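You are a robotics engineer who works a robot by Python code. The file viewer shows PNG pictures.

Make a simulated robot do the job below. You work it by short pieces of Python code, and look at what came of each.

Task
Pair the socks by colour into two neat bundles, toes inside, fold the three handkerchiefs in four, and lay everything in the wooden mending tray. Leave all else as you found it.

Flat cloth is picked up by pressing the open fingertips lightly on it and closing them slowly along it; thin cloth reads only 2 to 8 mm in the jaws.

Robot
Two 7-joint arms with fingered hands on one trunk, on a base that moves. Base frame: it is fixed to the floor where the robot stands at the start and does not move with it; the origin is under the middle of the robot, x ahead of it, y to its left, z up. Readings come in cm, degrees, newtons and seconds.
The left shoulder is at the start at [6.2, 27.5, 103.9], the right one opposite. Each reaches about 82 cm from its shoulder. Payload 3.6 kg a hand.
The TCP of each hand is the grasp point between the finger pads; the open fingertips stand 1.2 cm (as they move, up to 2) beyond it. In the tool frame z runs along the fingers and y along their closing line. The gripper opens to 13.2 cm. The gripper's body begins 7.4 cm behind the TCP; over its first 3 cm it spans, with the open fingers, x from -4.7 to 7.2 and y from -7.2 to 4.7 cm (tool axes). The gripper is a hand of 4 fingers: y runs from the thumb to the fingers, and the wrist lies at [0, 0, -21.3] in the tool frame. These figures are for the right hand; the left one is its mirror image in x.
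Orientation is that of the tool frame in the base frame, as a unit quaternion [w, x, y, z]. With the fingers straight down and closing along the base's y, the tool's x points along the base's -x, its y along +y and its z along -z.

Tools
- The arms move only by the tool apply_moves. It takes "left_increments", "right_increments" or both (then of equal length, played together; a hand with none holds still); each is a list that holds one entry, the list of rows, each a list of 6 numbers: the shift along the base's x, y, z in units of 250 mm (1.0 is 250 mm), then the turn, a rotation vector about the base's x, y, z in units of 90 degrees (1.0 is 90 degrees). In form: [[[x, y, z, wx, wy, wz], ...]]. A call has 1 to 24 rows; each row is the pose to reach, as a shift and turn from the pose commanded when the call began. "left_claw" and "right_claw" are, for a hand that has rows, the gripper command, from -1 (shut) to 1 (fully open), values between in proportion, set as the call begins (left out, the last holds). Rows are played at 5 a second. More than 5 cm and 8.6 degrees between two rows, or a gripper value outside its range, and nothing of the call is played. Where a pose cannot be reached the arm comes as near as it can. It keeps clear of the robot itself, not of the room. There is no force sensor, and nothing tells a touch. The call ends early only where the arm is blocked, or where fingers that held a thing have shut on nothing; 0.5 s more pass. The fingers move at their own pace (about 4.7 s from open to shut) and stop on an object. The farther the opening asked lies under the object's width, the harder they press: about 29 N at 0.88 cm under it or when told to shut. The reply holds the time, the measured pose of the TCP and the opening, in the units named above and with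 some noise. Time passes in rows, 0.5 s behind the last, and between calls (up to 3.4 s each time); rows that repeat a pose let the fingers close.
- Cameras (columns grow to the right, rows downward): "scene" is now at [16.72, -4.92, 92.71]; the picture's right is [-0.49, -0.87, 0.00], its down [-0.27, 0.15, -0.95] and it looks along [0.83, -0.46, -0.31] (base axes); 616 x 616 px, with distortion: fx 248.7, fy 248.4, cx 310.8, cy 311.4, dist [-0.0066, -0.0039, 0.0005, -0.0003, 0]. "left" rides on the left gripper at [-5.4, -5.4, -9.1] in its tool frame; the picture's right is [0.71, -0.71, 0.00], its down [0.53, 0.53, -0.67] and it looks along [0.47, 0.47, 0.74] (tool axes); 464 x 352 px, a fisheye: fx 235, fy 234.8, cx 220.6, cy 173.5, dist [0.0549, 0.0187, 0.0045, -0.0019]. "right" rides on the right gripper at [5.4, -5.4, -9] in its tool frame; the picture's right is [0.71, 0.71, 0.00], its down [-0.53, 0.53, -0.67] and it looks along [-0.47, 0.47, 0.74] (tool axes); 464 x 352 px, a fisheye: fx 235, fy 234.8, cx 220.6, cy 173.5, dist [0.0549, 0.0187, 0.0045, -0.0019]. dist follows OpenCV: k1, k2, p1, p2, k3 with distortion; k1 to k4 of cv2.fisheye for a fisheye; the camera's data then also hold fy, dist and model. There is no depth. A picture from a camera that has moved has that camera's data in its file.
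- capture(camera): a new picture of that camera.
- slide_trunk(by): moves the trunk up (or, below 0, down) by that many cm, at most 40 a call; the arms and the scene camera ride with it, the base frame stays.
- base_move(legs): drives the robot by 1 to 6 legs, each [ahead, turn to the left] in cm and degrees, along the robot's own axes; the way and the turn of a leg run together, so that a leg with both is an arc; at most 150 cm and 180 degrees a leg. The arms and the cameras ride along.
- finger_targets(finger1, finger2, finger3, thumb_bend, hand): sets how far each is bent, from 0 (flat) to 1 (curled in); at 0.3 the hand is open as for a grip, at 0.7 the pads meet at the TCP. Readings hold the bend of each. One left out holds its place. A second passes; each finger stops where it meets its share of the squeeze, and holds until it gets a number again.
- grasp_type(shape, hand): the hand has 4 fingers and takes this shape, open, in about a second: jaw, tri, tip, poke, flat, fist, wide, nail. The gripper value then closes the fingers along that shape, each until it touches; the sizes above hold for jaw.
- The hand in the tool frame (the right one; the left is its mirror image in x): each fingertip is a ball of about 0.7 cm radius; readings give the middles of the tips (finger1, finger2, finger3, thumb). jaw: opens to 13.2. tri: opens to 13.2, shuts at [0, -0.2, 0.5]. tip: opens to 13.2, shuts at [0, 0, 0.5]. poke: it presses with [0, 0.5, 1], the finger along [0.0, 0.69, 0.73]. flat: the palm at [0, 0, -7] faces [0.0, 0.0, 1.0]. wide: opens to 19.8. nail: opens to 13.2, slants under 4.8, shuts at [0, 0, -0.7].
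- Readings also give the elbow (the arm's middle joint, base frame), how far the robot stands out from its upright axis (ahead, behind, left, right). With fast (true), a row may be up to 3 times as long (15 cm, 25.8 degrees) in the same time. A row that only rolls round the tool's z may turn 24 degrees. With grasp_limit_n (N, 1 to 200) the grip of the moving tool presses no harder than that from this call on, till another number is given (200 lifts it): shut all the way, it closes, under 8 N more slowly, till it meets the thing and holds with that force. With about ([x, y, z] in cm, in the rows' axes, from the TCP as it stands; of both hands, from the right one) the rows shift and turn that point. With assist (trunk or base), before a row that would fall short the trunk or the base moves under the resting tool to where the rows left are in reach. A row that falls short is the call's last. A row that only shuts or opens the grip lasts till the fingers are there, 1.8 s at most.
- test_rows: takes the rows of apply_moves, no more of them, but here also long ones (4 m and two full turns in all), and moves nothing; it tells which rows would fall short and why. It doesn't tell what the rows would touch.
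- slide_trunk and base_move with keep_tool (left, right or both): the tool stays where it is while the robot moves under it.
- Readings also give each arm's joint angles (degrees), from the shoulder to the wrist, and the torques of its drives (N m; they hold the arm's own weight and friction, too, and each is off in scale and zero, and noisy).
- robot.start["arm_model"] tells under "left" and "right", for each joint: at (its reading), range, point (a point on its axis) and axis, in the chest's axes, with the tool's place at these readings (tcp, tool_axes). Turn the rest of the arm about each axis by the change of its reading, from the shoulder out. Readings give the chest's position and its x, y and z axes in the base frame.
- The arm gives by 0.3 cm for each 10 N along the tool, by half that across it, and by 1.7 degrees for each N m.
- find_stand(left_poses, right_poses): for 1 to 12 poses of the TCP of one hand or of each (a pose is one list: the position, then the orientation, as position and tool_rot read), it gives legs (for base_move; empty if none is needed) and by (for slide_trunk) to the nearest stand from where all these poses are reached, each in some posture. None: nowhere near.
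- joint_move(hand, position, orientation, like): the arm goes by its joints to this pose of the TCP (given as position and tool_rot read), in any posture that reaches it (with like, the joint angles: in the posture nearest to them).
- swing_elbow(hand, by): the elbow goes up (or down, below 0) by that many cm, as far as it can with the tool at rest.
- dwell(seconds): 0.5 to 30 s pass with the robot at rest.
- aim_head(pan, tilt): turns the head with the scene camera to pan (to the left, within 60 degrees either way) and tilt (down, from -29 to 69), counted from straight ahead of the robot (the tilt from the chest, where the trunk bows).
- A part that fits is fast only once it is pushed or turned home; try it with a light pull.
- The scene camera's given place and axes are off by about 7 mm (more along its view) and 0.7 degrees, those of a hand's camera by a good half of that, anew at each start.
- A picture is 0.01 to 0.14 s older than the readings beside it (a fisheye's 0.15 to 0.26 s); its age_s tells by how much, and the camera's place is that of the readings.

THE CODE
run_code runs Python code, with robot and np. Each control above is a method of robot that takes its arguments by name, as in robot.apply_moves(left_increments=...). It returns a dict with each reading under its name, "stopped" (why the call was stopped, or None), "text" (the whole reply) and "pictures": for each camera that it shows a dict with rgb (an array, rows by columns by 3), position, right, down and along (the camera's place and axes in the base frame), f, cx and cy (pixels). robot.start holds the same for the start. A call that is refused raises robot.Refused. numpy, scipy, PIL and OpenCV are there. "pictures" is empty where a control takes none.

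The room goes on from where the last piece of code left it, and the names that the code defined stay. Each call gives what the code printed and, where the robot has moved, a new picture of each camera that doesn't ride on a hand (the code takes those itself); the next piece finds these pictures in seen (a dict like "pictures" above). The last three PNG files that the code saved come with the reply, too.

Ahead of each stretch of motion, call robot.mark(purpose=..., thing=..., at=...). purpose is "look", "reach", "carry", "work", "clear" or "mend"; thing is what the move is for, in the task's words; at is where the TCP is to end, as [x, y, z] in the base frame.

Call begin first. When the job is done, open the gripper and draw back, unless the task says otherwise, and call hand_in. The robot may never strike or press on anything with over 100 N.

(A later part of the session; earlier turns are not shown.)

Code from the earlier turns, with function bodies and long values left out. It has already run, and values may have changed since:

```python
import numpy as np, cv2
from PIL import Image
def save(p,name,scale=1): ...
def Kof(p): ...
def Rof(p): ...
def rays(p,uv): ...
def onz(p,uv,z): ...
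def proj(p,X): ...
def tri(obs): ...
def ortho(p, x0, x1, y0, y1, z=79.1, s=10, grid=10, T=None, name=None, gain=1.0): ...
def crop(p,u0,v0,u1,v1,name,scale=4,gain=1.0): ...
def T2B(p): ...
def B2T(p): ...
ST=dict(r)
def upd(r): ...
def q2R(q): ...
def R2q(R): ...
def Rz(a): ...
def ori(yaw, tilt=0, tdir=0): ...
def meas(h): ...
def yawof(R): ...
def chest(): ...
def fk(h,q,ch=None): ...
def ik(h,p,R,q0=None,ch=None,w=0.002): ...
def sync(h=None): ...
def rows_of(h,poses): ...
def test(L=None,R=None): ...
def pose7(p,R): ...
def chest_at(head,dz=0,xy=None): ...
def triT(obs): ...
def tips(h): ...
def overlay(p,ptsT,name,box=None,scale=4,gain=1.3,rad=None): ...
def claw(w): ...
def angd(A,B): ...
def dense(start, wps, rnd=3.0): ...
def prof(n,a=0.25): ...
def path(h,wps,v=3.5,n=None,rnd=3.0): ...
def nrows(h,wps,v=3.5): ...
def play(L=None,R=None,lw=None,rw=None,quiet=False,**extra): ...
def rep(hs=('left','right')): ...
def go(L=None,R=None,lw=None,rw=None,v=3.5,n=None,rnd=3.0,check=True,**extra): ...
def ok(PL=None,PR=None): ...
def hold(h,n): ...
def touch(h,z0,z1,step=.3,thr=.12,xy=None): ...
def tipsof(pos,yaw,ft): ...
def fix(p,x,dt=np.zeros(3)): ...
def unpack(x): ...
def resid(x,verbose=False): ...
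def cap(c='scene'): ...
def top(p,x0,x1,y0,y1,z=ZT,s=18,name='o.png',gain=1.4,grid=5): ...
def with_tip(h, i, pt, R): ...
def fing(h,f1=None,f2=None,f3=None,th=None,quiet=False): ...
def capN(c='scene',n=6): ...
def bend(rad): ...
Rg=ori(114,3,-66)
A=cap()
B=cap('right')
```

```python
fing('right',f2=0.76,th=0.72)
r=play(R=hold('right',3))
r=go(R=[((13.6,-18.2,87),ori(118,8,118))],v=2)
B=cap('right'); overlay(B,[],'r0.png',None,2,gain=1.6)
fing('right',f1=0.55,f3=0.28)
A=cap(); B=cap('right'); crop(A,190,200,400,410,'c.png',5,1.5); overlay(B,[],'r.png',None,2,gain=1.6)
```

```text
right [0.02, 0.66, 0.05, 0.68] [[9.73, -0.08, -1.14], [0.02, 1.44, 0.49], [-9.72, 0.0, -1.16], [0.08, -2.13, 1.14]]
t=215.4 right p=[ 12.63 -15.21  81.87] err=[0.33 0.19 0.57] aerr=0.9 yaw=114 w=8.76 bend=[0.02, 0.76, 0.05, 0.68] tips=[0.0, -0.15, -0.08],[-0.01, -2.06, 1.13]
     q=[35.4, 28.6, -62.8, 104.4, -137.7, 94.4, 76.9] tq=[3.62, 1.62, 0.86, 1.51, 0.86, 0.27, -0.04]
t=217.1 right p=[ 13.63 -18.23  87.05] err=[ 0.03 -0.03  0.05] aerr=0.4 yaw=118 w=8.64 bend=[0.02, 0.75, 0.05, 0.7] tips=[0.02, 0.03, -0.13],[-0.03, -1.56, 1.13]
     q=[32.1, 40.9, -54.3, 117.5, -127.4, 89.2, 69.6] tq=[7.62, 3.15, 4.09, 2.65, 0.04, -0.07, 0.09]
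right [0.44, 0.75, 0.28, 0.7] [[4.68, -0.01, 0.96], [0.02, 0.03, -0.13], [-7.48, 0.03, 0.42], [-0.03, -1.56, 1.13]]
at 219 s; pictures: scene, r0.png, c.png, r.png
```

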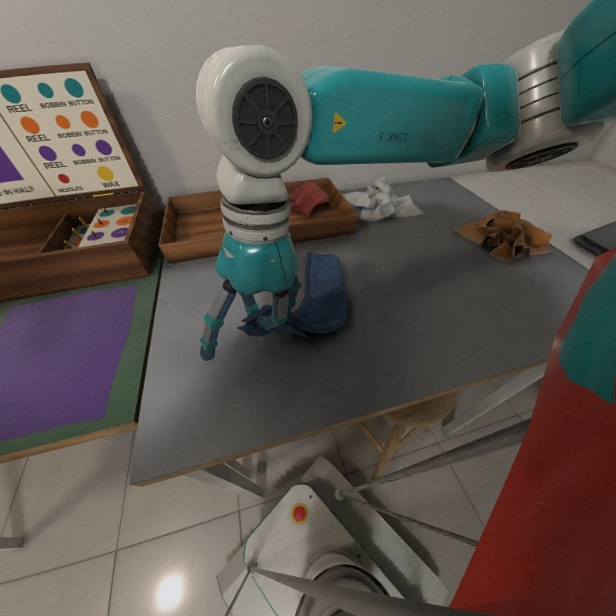

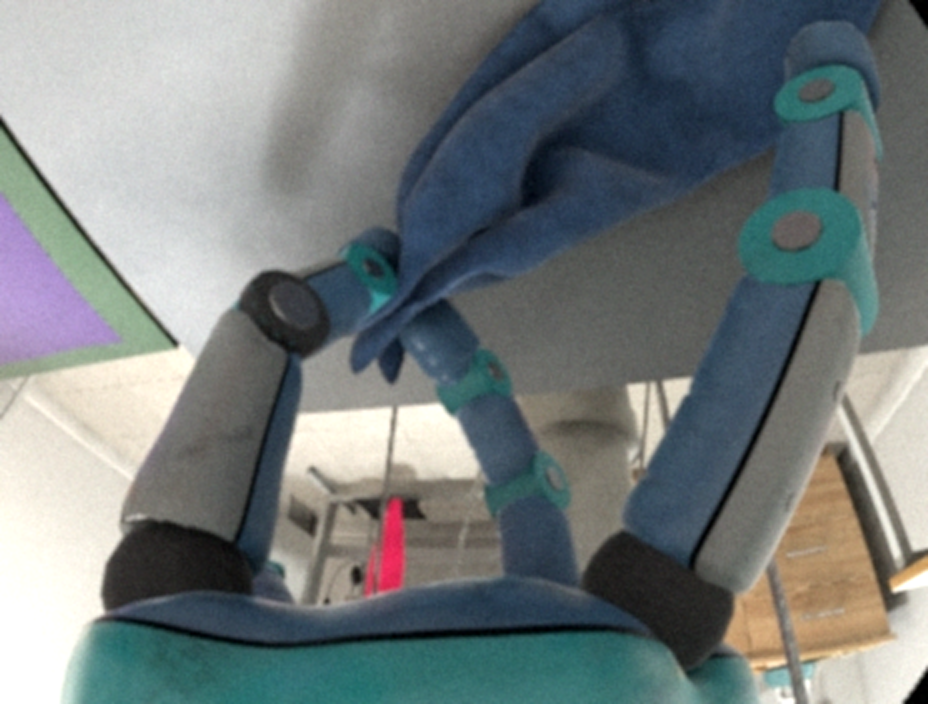

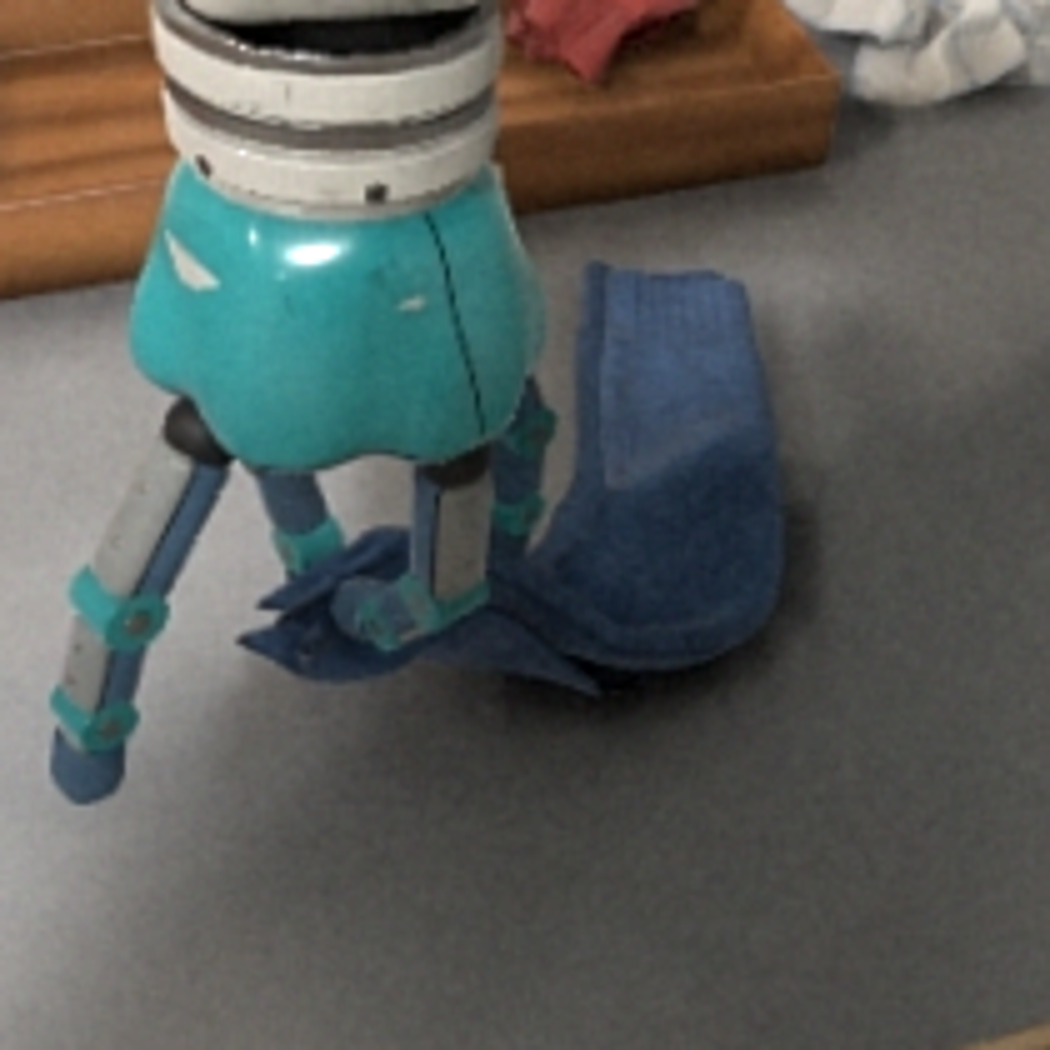

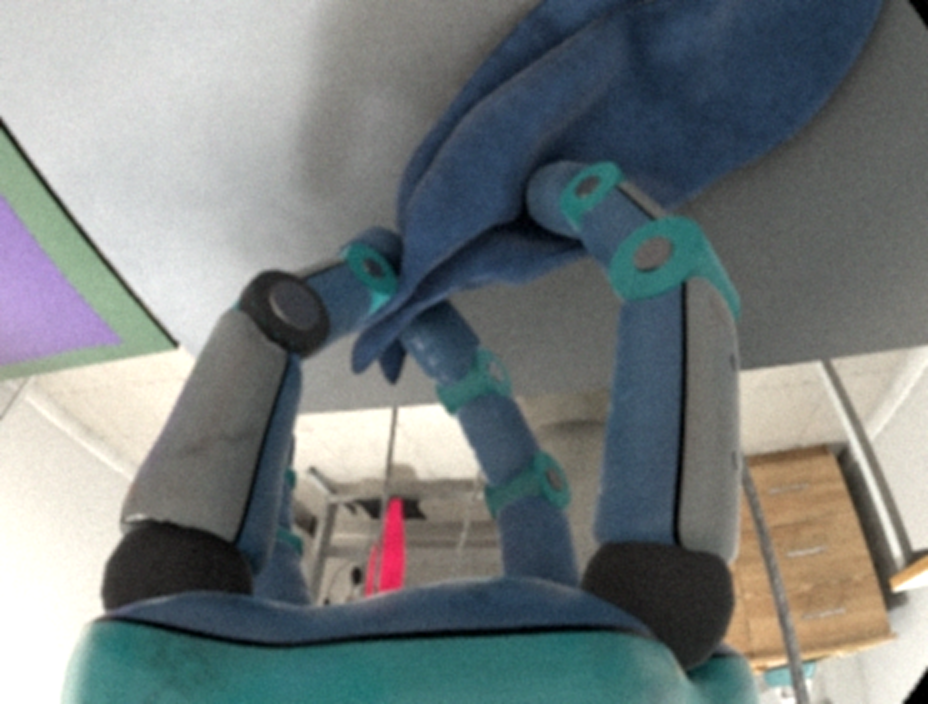

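```python
r=go(R=[((14.8,-20.9,88.3),ori(125,25,128)),((17,-24,88),ori(133,42,135)),((19.2,-27.2,85.7),ori(139,52,139))],v=3.0)
A=cap(); B=cap('right'); crop(A,230,220,390,390,'c.png',6,1.7); overlay(B,[],'r.png',None,2,gain=1.6)
top(A,0,42,-45,-8,z=81.5,s=19,gain=1.7);
```

```text
t=222.2 right p=[ 19.29 -27.23  85.79] err=[ 0.09 -0.03  0.09] aerr=0.3 yaw=139 w=2.08 bend=[0.55, 0.75, 0.28, 0.7] tips=[0.02, 0.03, -0.13],[-0.03, -1.56, 1.13]
     q=[17.5, 52.1, -35.3, 86.1, -72.1, 78.4, -9.2] tq=[6.9, 6.85, 4.35, 2.67, 0.31, 0.02, 0.04]
at 223 s; pictures: scene, c.png, r.png, o.png
```

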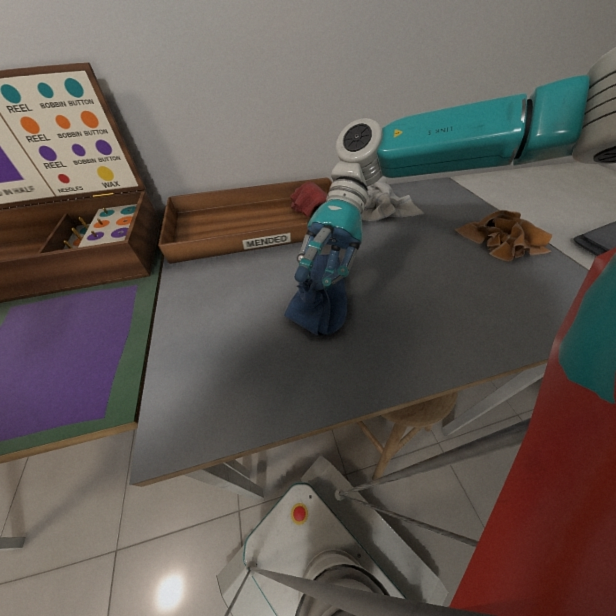

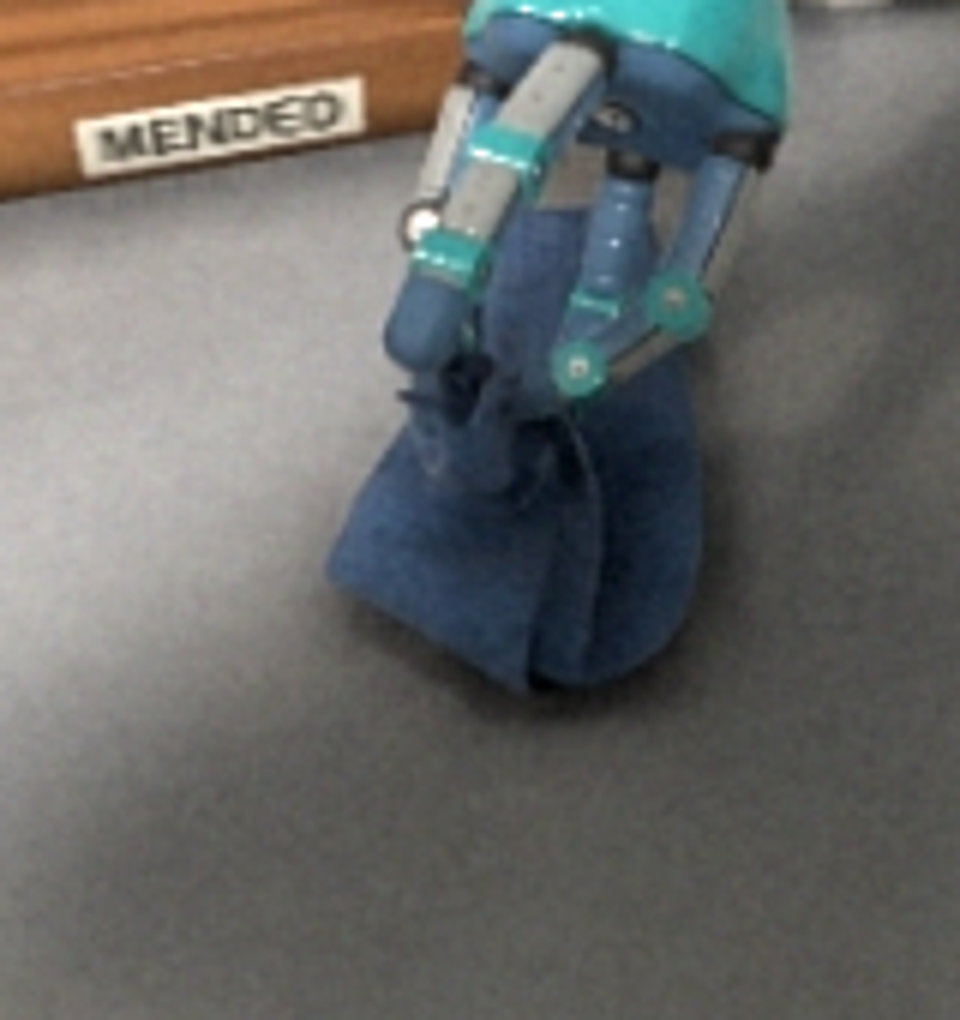

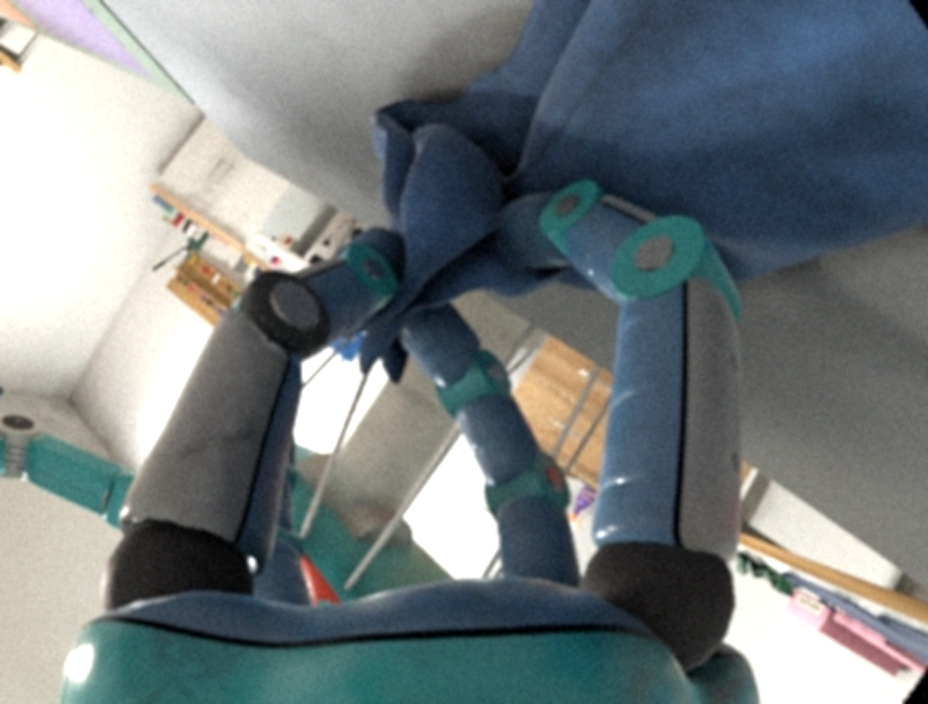

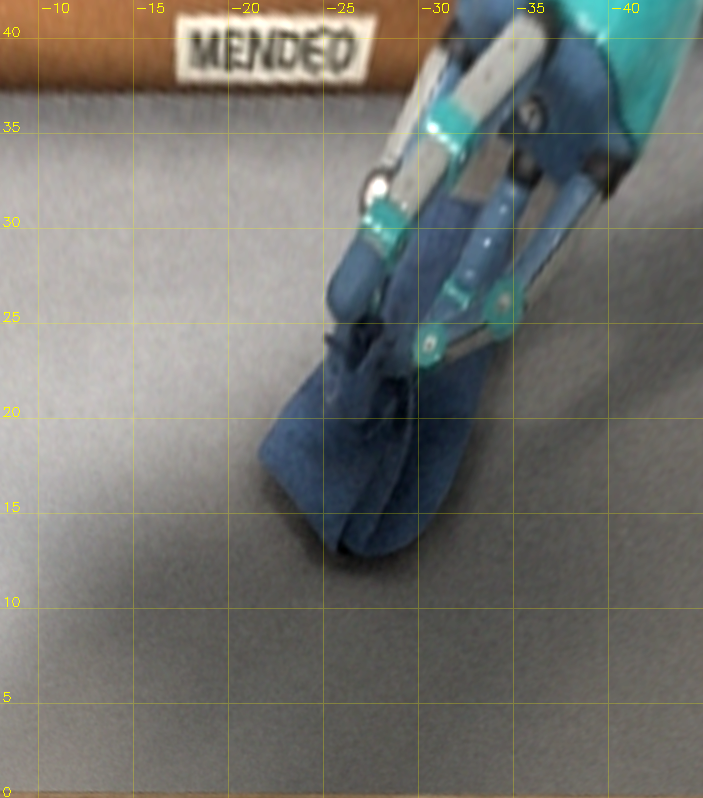

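```python
r=go(R=[((19.0,-27.9,85.7),ori(139,52,139))],n=2)
fing('right',f2=0.45,th=0.45)
B=cap('right'); overlay(B,[],'r0.png',None,2,gain=1.4)
W=[with_tip('right',2,(14.3,-23.0,89),ori(138,30,138)),with_tip('right',2,(15.6,-24.1,86.8),ori(139,17,139)),with_tip('right',2,(19.2,-27,86.3),ori(142,14,142)),with_tip('right',2,(22.8,-29.3,85.1),ori(148,8,148)),((29,-32,91),ori(165))]
r=go(R=W,v=2.4,rnd=1.5)
A=cap(); B=cap('right'); crop(A,250,220,390,370,'c.png',7,1.7)
a=top(A,8,40,-40,-18,z=81.5,s=28,name=None,gain=1.7); b=top(B,8,40,-40,-18,z=81.5,s=28,name=None); Image.fromarray(np.hstack([a,b])).save('o.png')
```

```text
t=223.4 right p=[ 19.01 -27.88  85.71] err=[0.01 0.02 0.01] aerr=0.2 yaw=139 w=2.08 bend=[0.55, 0.75, 0.28, 0.7] tips=[0.02, 0.03, -0.13],[-0.03, -1.56, 1.13]
     q=[16.4, 52.9, -34.9, 86.7, -71.8, 78.2, -10.1] tq=[6.08, 7.54, 4.33, 2.46, 0.41, 0.12, -0.02]
right [0.55, 0.53, 0.28, 0.46] [[3.06, 0.01, 0.51], [0.02, 3.55, 0.56], [-7.48, 0.03, 0.42], [-0.08, -4.71, 0.6]]
t=230.1 right p=[ 29.03 -32.04  91.06] err=[ 0.03 -0.04  0.06] aerr=0.2 yaw=165 w=4.2 bend=[0.55, 0.45, 0.28, 0.45] tips=[0.04, 4.76, 0.46],[0.03, -4.82, 0.54]
     q=[35.1, 65.8, -48.4, 108.5, -110.6, 83.2, -0.4] tq=[7.87, 6.66, 4.72, 1.72, -0.03, 0.04, -0.01]
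at 230 s; pictures: scene, r0.png, c.png, o.png
```

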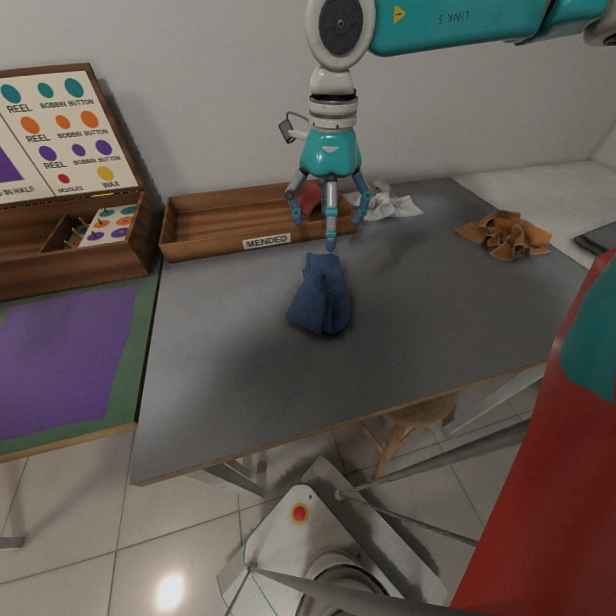

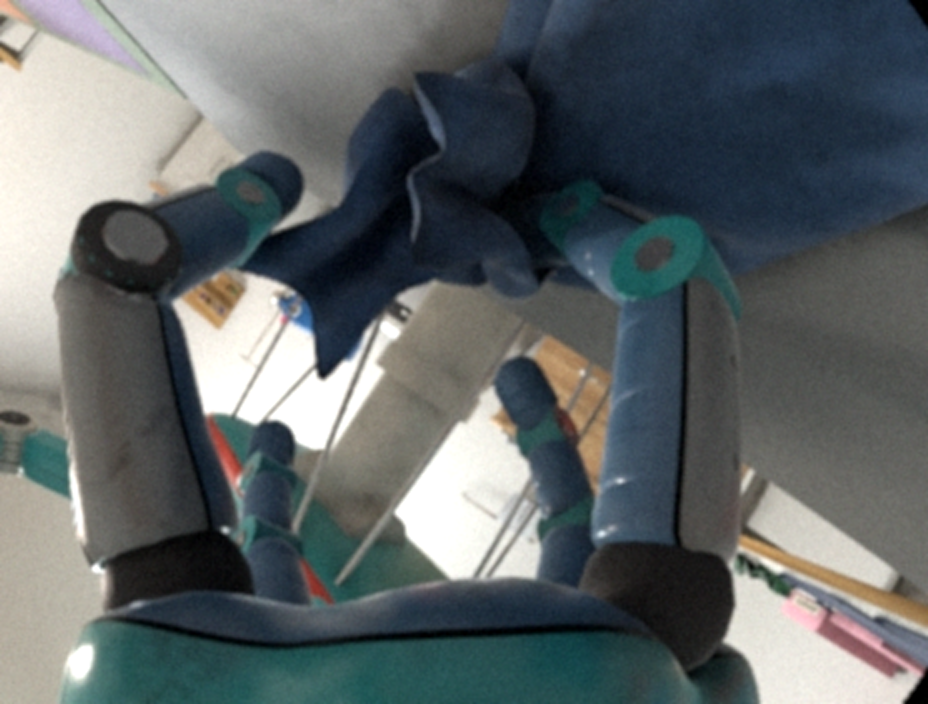

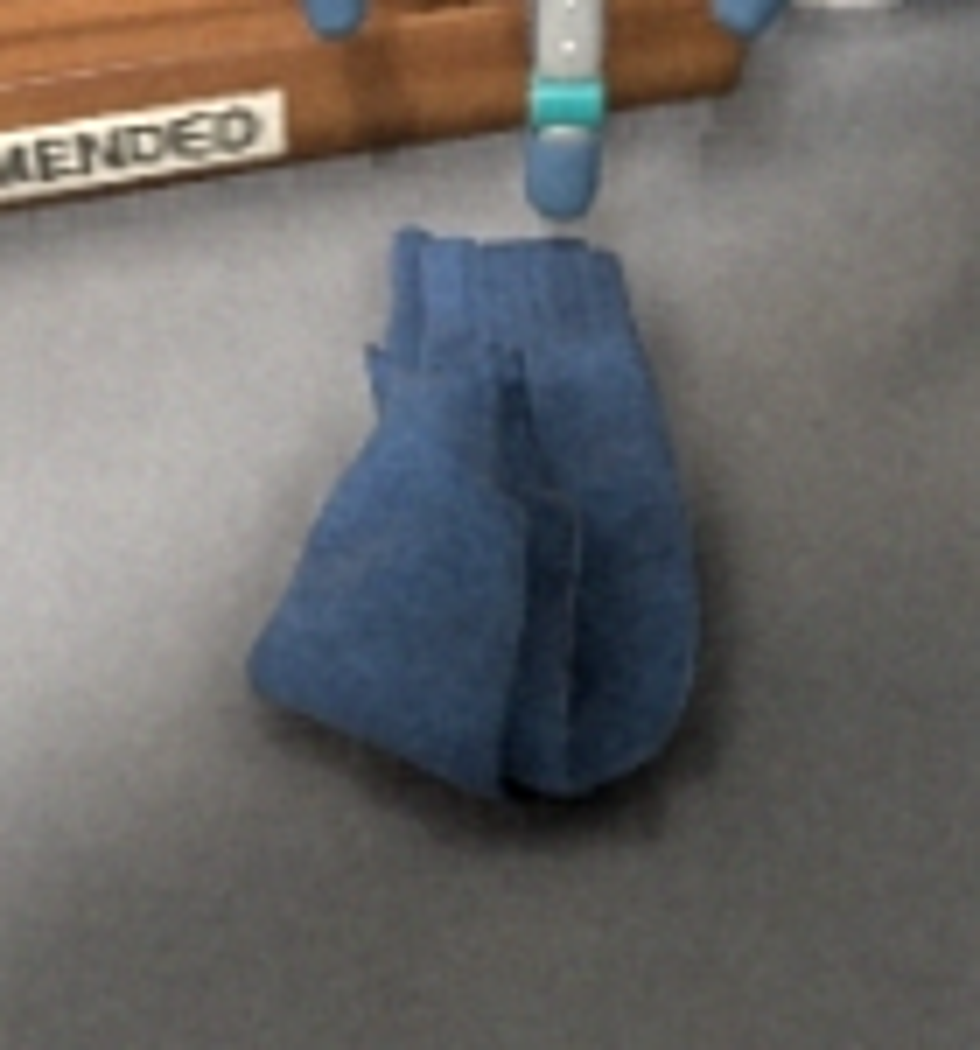

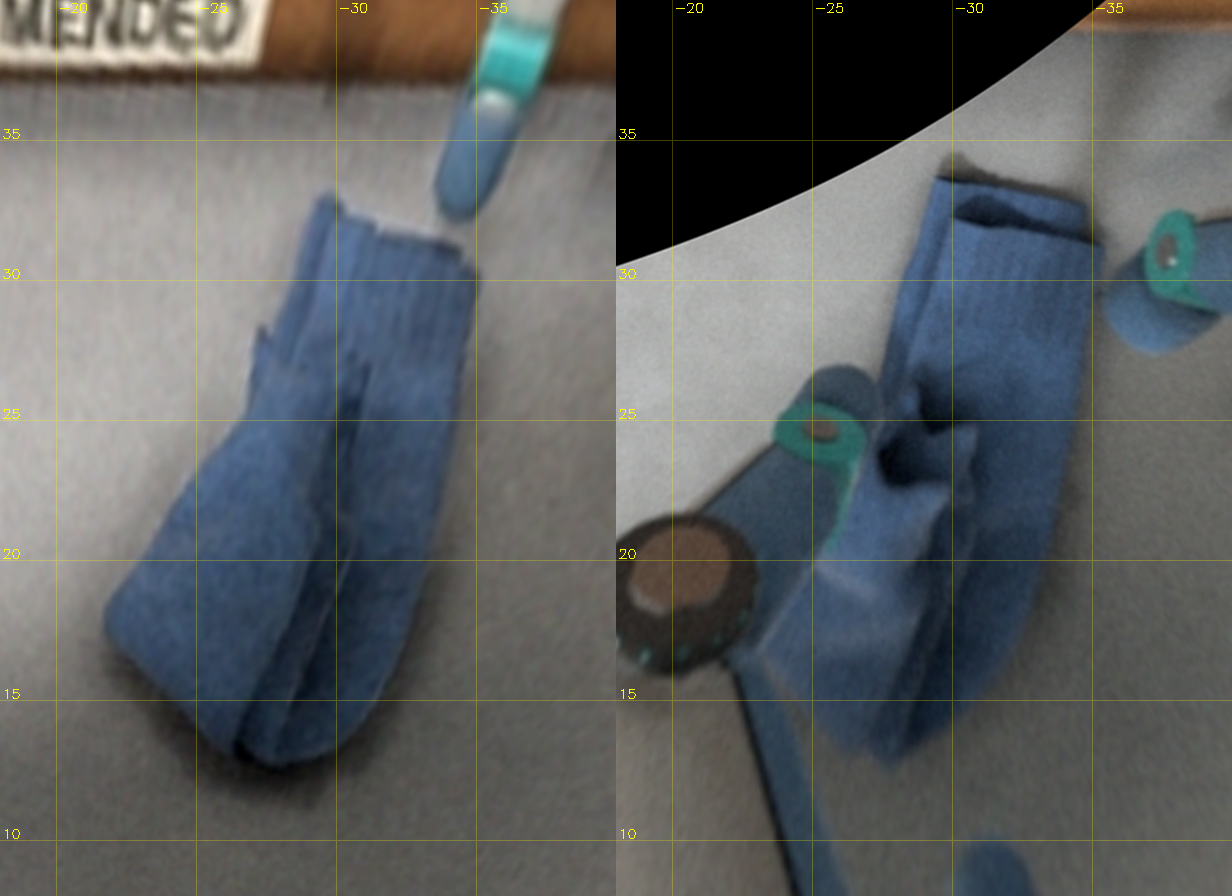

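```python
robot.mark(purpose='work',thing='blue socks (fold the cuffs over)',at=list(T2B([16.5,-25.2,87])))
fing('right',f1=0.47,f3=0.0,quiet=True)
Rg=ori(166,1,166)
r=go(R=[((29.7,-31.7,87),Rg),((29.7,-31.7,81.4),Rg)],v=2.5)
B=cap('right'); overlay(B,[],'r0.png',None,2,gain=1.4)
fing('right',f2=0.78,th=0.74)
r=play(R=hold('right',3))
r=go(R=[((28.6,-31.2,86.3),ori(165,10,-16))],v=2)
A=cap(); B=cap('right'); overlay(B,[],'r.png',None,2,gain=1.4); crop(A,250,190,400,370,'c.png',6,1.7)
```

```text
t=232.6 right p=[ 29.76 -31.7   81.5 ] err=[ 0.06 -0.    0.1 ] aerr=0.2 yaw=166 w=5.0 bend=[0.48, 0.45, 0.0, 0.41] tips=[0.04, 4.76, 0.46],[0.03, -4.82, 0.54]
     q=[31.8, 56.9, -53.8, 94.1, -117.5, 74.2, -7.2] tq=[7.64, 6.34, 4.2, 1.92, 0.04, -0.28, 0.03]
right [0.47, 0.59, 0.0, 0.76] [[4.5, -0.03, 0.49], [0.01, 2.4, 0.48], [-9.8, -0.06, -1.13], [-0.02, 0.61, -0.18]]
t=235.2 right p=[ 29.74 -31.73  81.48] err=[ 0.04 -0.03  0.08] aerr=0.2 yaw=166 w=2.88 bend=[0.48, 0.6, 0.0, 0.74] tips=[-0.05, 2.43, 0.51],[-0.04, -0.12, 0.15]
     q=[31.8, 56.9, -53.9, 94.1, -117.4, 74.2, -7.2] tq=[7.61, 6.17, 4.58, 1.45, 0.14, 0.04, -0.02]
t=236.9 right p=[ 28.63 -31.21  86.33] err=[ 0.03 -0.01  0.03] aerr=0.2 yaw=165 w=3.0 bend=[0.47, 0.6, 0.0, 0.74] tips=[-0.05, 2.43, 0.51],[-0.04, -0.12, 0.15]
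     q=[32.5, 60.8, -54.3, 110.2, -128.7, 81.0, 7.8] tq=[7.03, 6.18, 4.93, 1.82, -0.02, -0.05, -0.03]
at 237 s; pictures: scene, r0.png, r.png, c.png
```

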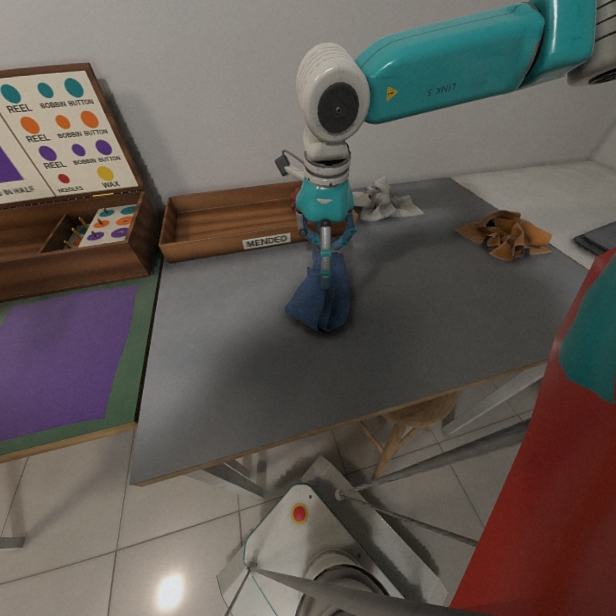

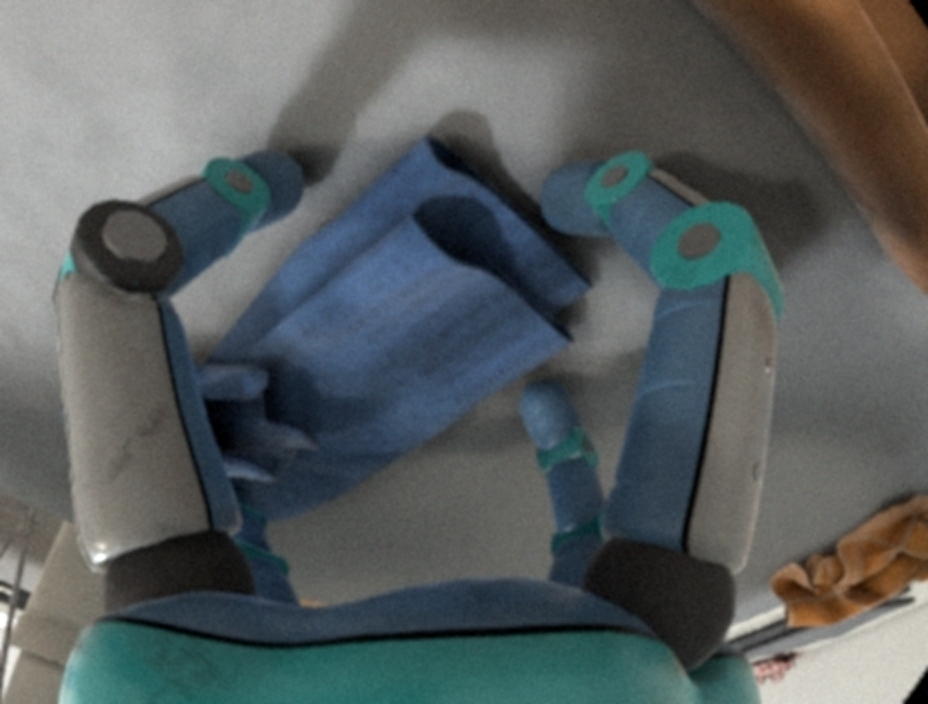

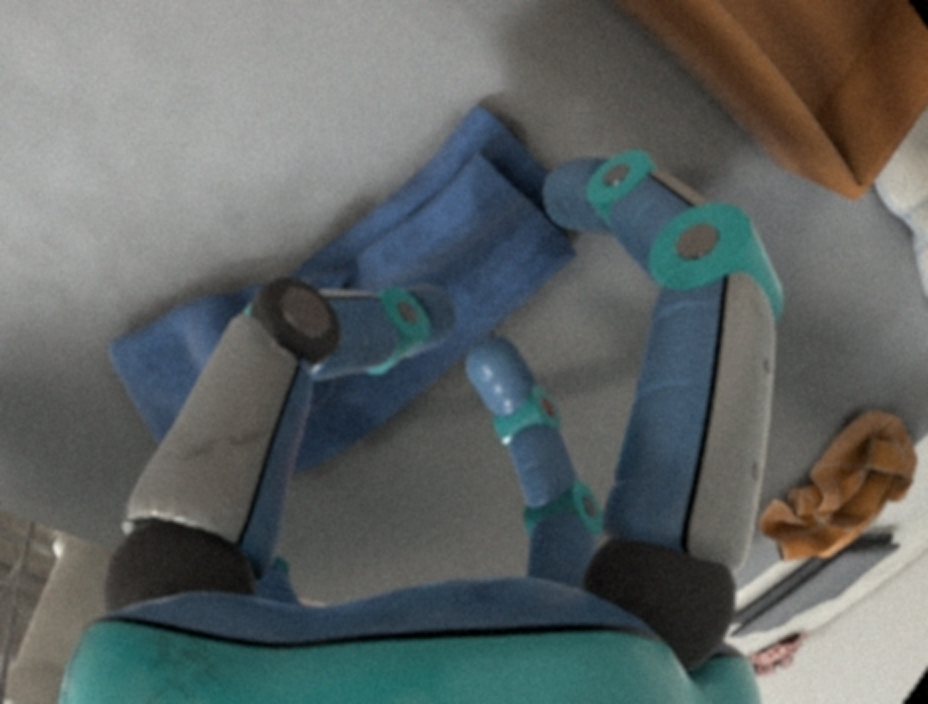

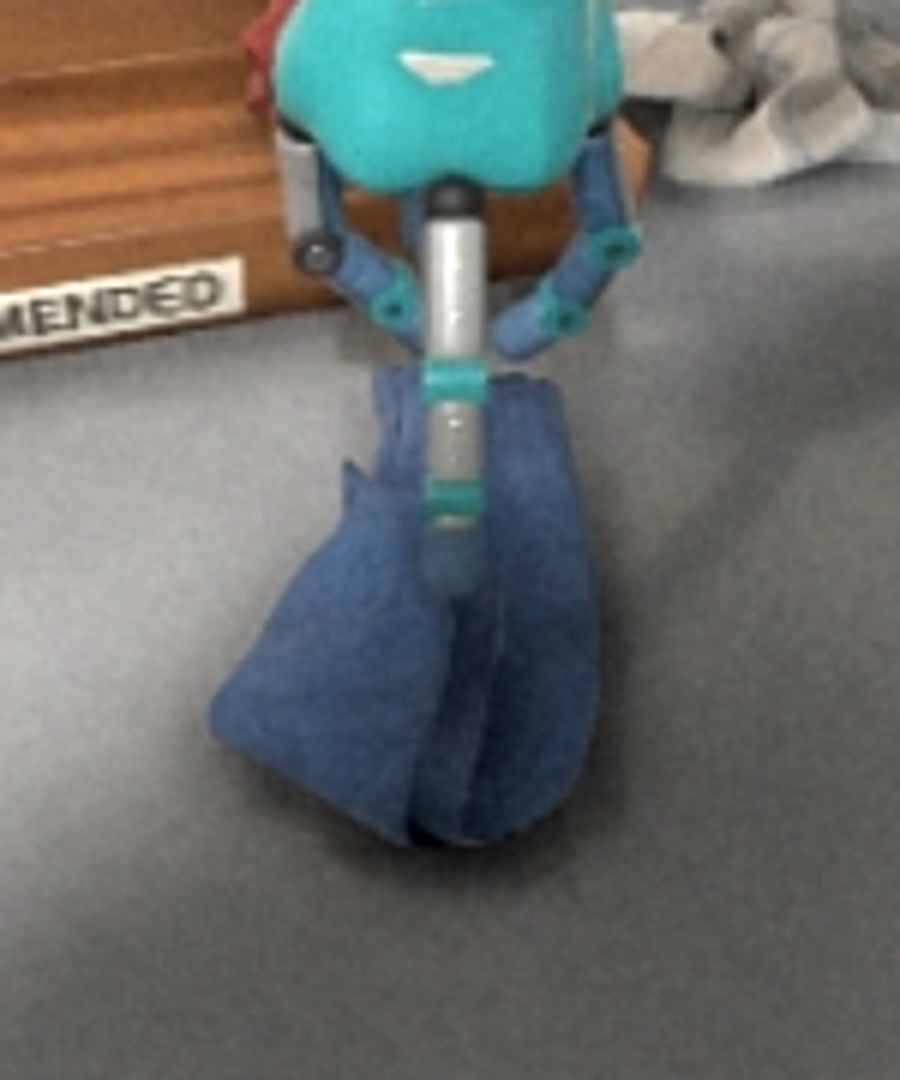

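```python
def gap(h):
    f=np.array(ST[h+'_fingertips']); return float(np.linalg.norm(f[1]-f[3])-1.4)
def pinch(h,maxgap=0.5):
    fing(h,f2=0.8,th=0.8)
    for k in range(2):
        play(**{h[0].upper():hold(h,2)},quiet=True); print('  gap',round(gap(h),2),ST[h+'_bend'])
        if gap(h)<maxgap: break
        fing(h,f2=0.82,th=0.82)
robot.mark(purpose='mend',thing='blue socks (cuffs, grip again)',at=list(T2B([29.7,-31.9,81.4])))
fing('right',f2=0.45,th=0.45,quiet=True)
r=go(R=[((29.8,-32.0,84),Rg),((29.8,-32.0,81.4),Rg)],v=2.0)
pinch('right')
B=cap('right'); overlay(B,[],'r0.png',None,2,gain=1.4); rep(['right'])
```

```text
t=239.6 right p=[ 29.89 -32.04  81.51] err=[ 0.09 -0.04  0.11] aerr=0.3 yaw=166 w=5.04 bend=[0.47, 0.45, 0.0, 0.41] tips=[0.02, 4.7, 0.62],[-0.04, -4.84, 0.52]
     q=[31.7, 57.5, -54.0, 94.3, -117.5, 73.6, -7.5] tq=[6.53, 6.5, 3.97, 1.59, 0.06, -0.22, 0.05]
right [0.47, 0.6, 0.0, 0.79] [[4.46, 0.01, 0.49], [0.02, 2.56, 0.44], [-9.8, -0.06, -1.13], [0.01, 0.71, -0.29]]
  gap 0.59 [0.48, 0.6, 0.0, 0.79]
right [0.45, 0.62, 0.0, 0.81] [[5.0, -0.05, 0.28], [-0.03, 2.02, 0.51], [-9.8, -0.06, -1.13], [-0.07, 0.62, -0.49]]
  gap 0.32 [0.49, 0.62, 0.0, 0.81]
t=244.2 right p=[ 29.95 -32.09  81.58] err=[ 0.15 -0.09  0.18] aerr=0.5 yaw=166 w=2.88 bend=[0.49, 0.62, 0.0, 0.81] tips=[-0.03, 2.02, 0.51],[-0.07, 0.62, -0.49]
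     q=[31.7, 57.5, -54.0, 94.5, -117.7, 73.7, -7.2] tq=[5.95, 5.76, 3.04, 2.0, 0.41, -0.02, 0.05]
at 245 s; pictures: scene, r0.png
```

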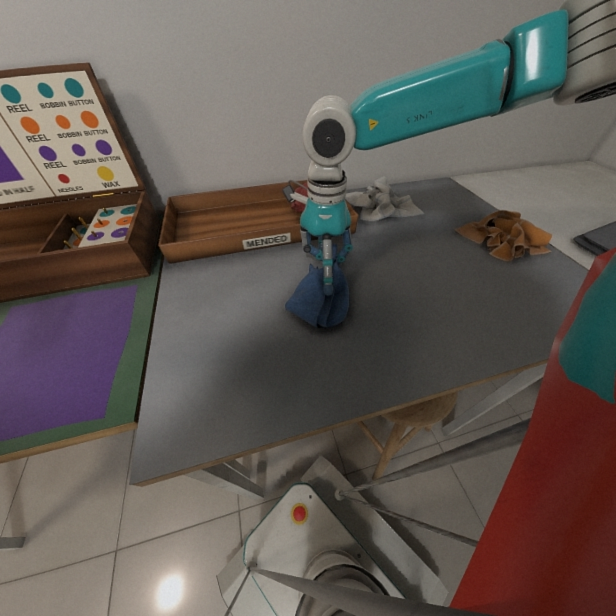

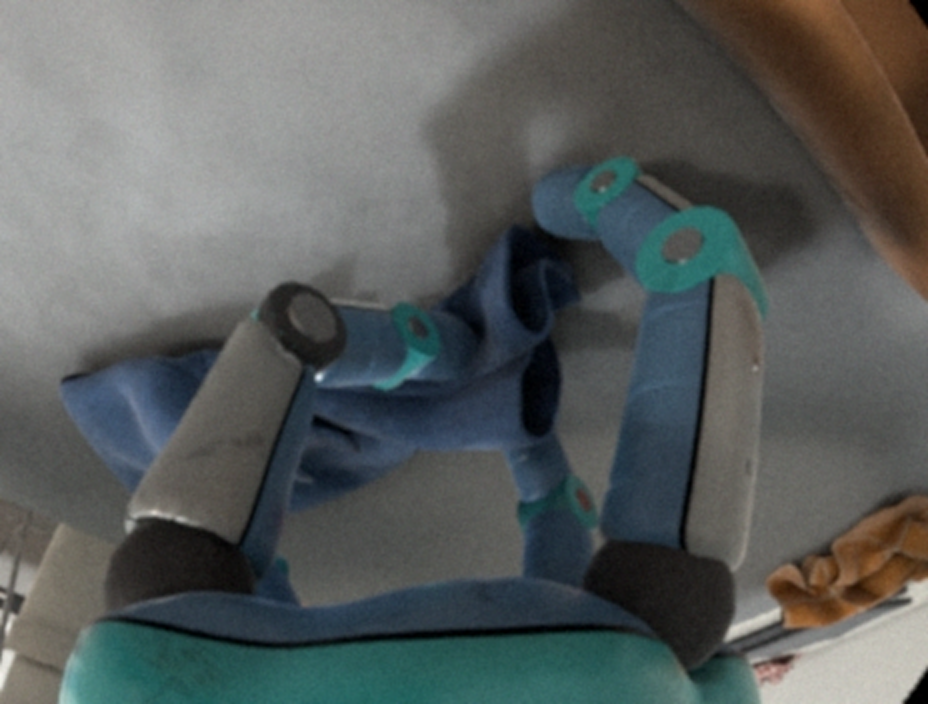

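```python
robot.mark(purpose='work',thing='blue socks (fold the cuffs over)',at=list(T2B([17,-24.3,87])))
r=go(R=[((28.6,-31.2,86.3),ori(165,10,-16))],v=2)
B=cap('right'); overlay(B,[],'r0.png',None,2,gain=1.4)
A=cap(); crop(A,250,190,400,370,'c.png',6,1.7)
```

```text
t=245.8 right p=[ 28.56 -31.25  86.29] err=[-0.04 -0.05 -0.01] aerr=0.2 yaw=165 w=3.16 bend=[0.47, 0.62, 0.0, 0.81] tips=[-0.03, 2.02, 0.51],[-0.07, 0.62, -0.49]
     q=[32.6, 60.9, -54.6, 110.3, -128.9, 80.9, 8.0] tq=[7.7, 6.59, 4.54, 1.75, -0.1, 0.05, 0.05]
at 246 s; pictures: scene, r0.png, c.png
```

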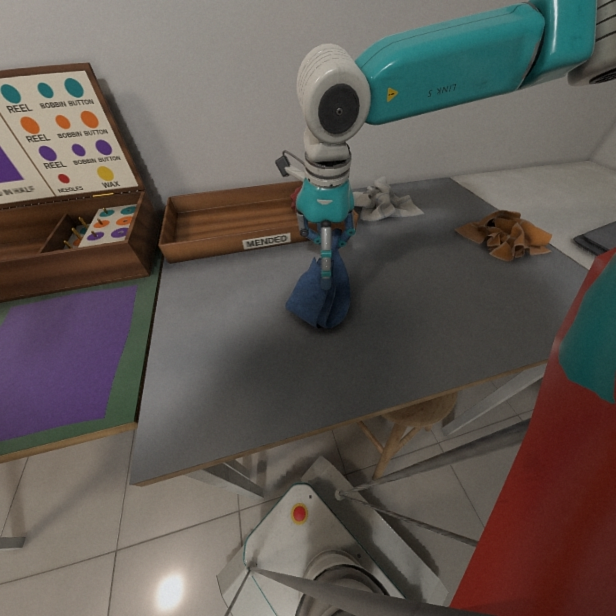

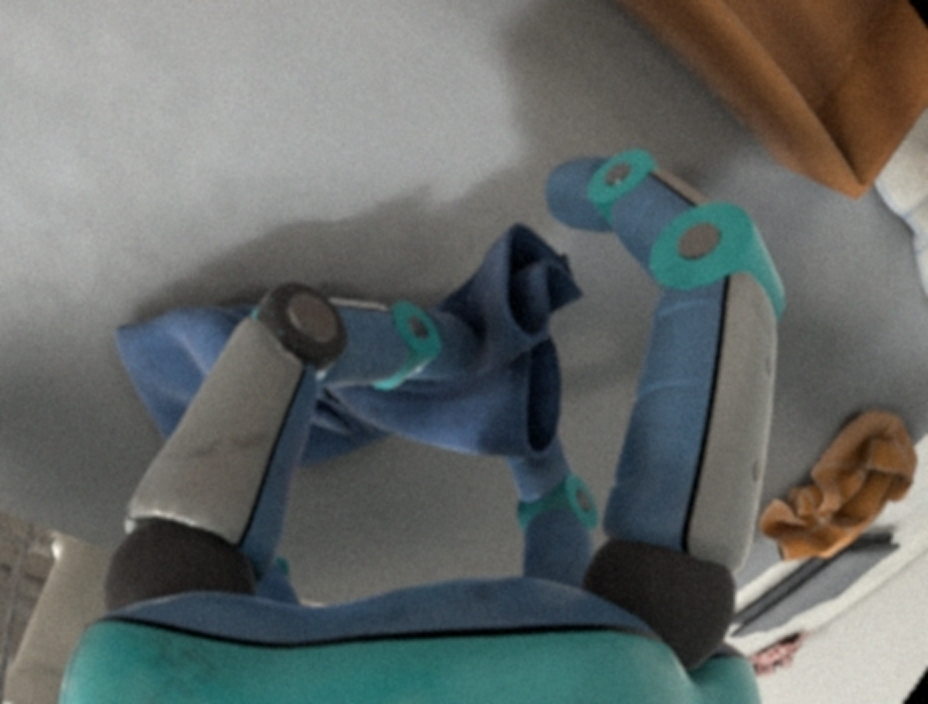

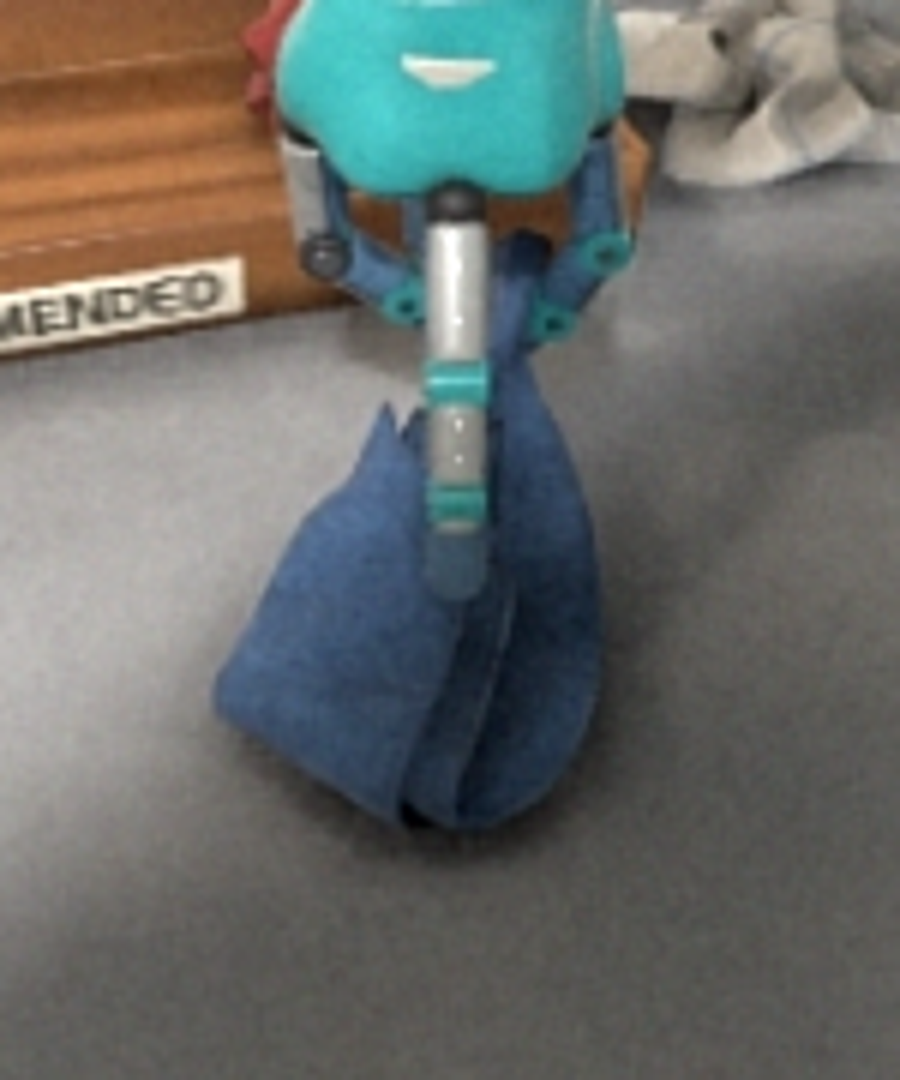

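```python
r=go(R=[((26.8,-29,88.2),ori(162,13,-20)),((23.3,-26.6,89),ori(158,23,-23)),((19.8,-24.8,88.6),ori(153,35,-27)),((17.6,-23.7,87.6),ori(150,41,-30))],v=2.2)
A=cap(); B=cap('right'); overlay(B,[],'r.png',None,2,gain=1.4); crop(A,230,210,400,400,'c.png',5,1.7)
```

```text
t=249.0 right p=[ 17.58 -23.74  87.52] err=[-0.02 -0.04 -0.08] aerr=0.2 yaw=150 w=3.16 bend=[0.47, 0.62, 0.0, 0.81] tips=[-0.03, 2.02, 0.51],[-0.07, 0.62, -0.49]
     q=[55.2, 32.8, -92.4, 115.3, -143.4, 115.2, 67.4] tq=[8.06, 2.96, 4.27, 2.49, -0.07, 0.42, -0.04]
at 249 s; pictures: scene, r.png, c.png
```

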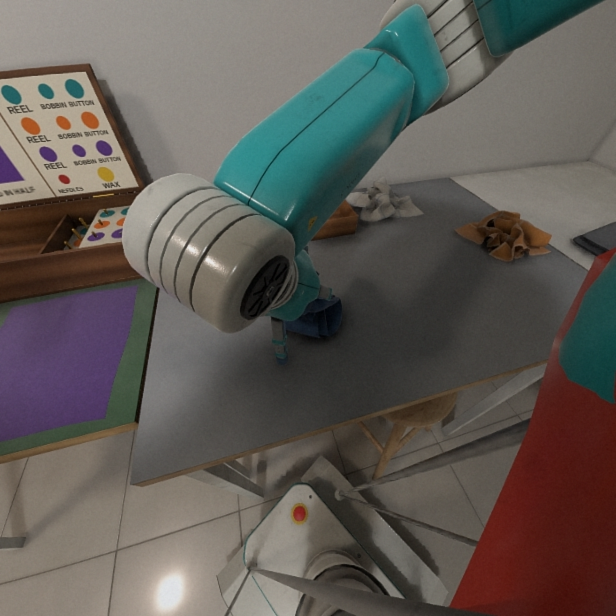

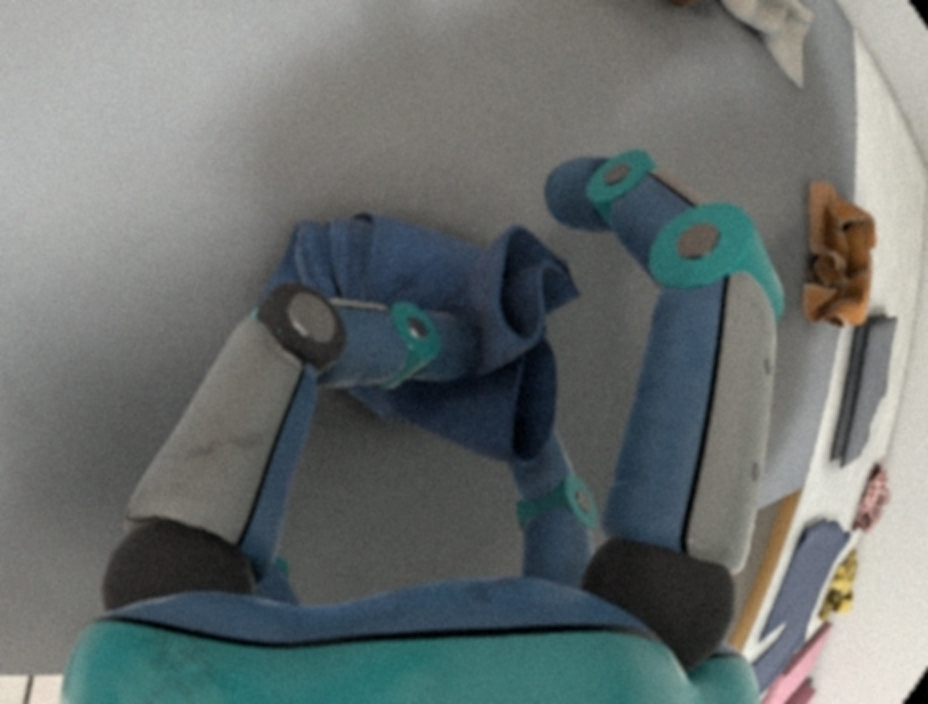

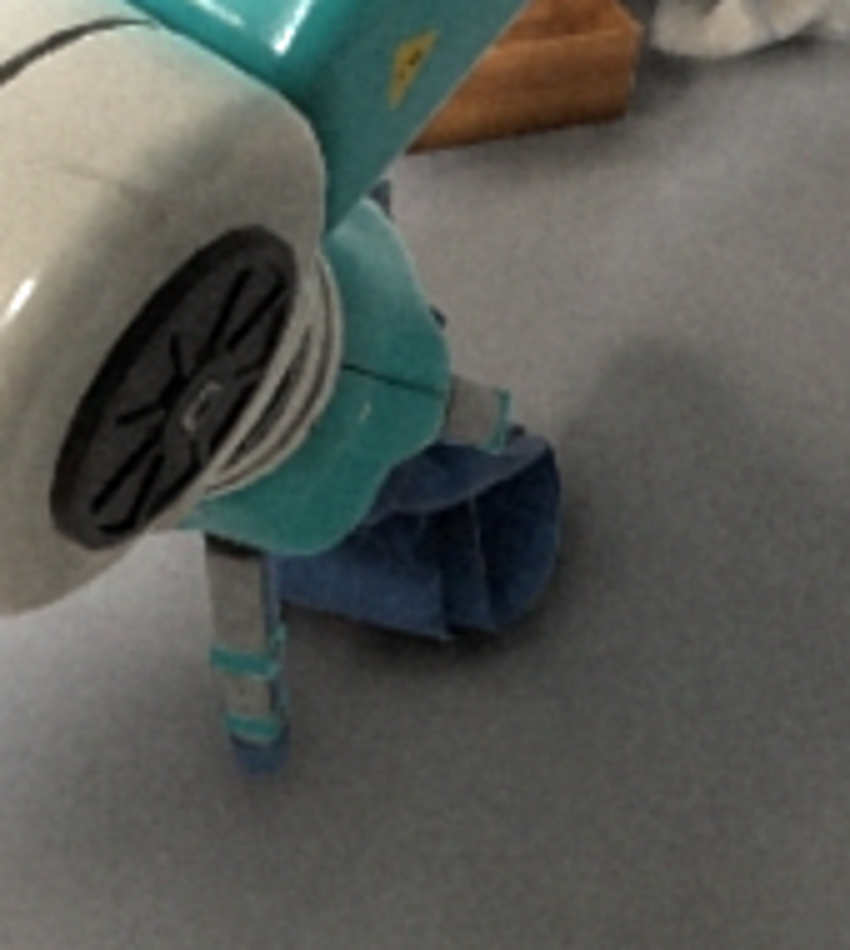

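```python
print(meas('right')); print(tips('right'))
ps=capN('scene',4); pr=capN('right',4)
save(ps,'s.png'); save(pr,'r.png')
print(proj(ps,np.array([[17,-26,83.]])))
import inspect
```

```text
(array([ 17.58, -23.74,  87.52]), array([[ 0.65, -0.5 ,  0.57],
       [-0.38, -0.86, -0.33],
       [ 0.66,  0.  , -0.75]]))
[[ 20.84 -25.63  90.03]
 [ 16.84 -25.65  87.12]
 [ 10.58 -19.62  81.94]
 [ 16.95 -24.09  87.84]]
[[592.86 594.74]]
at 249 s; pictures: s.png, r.png
```

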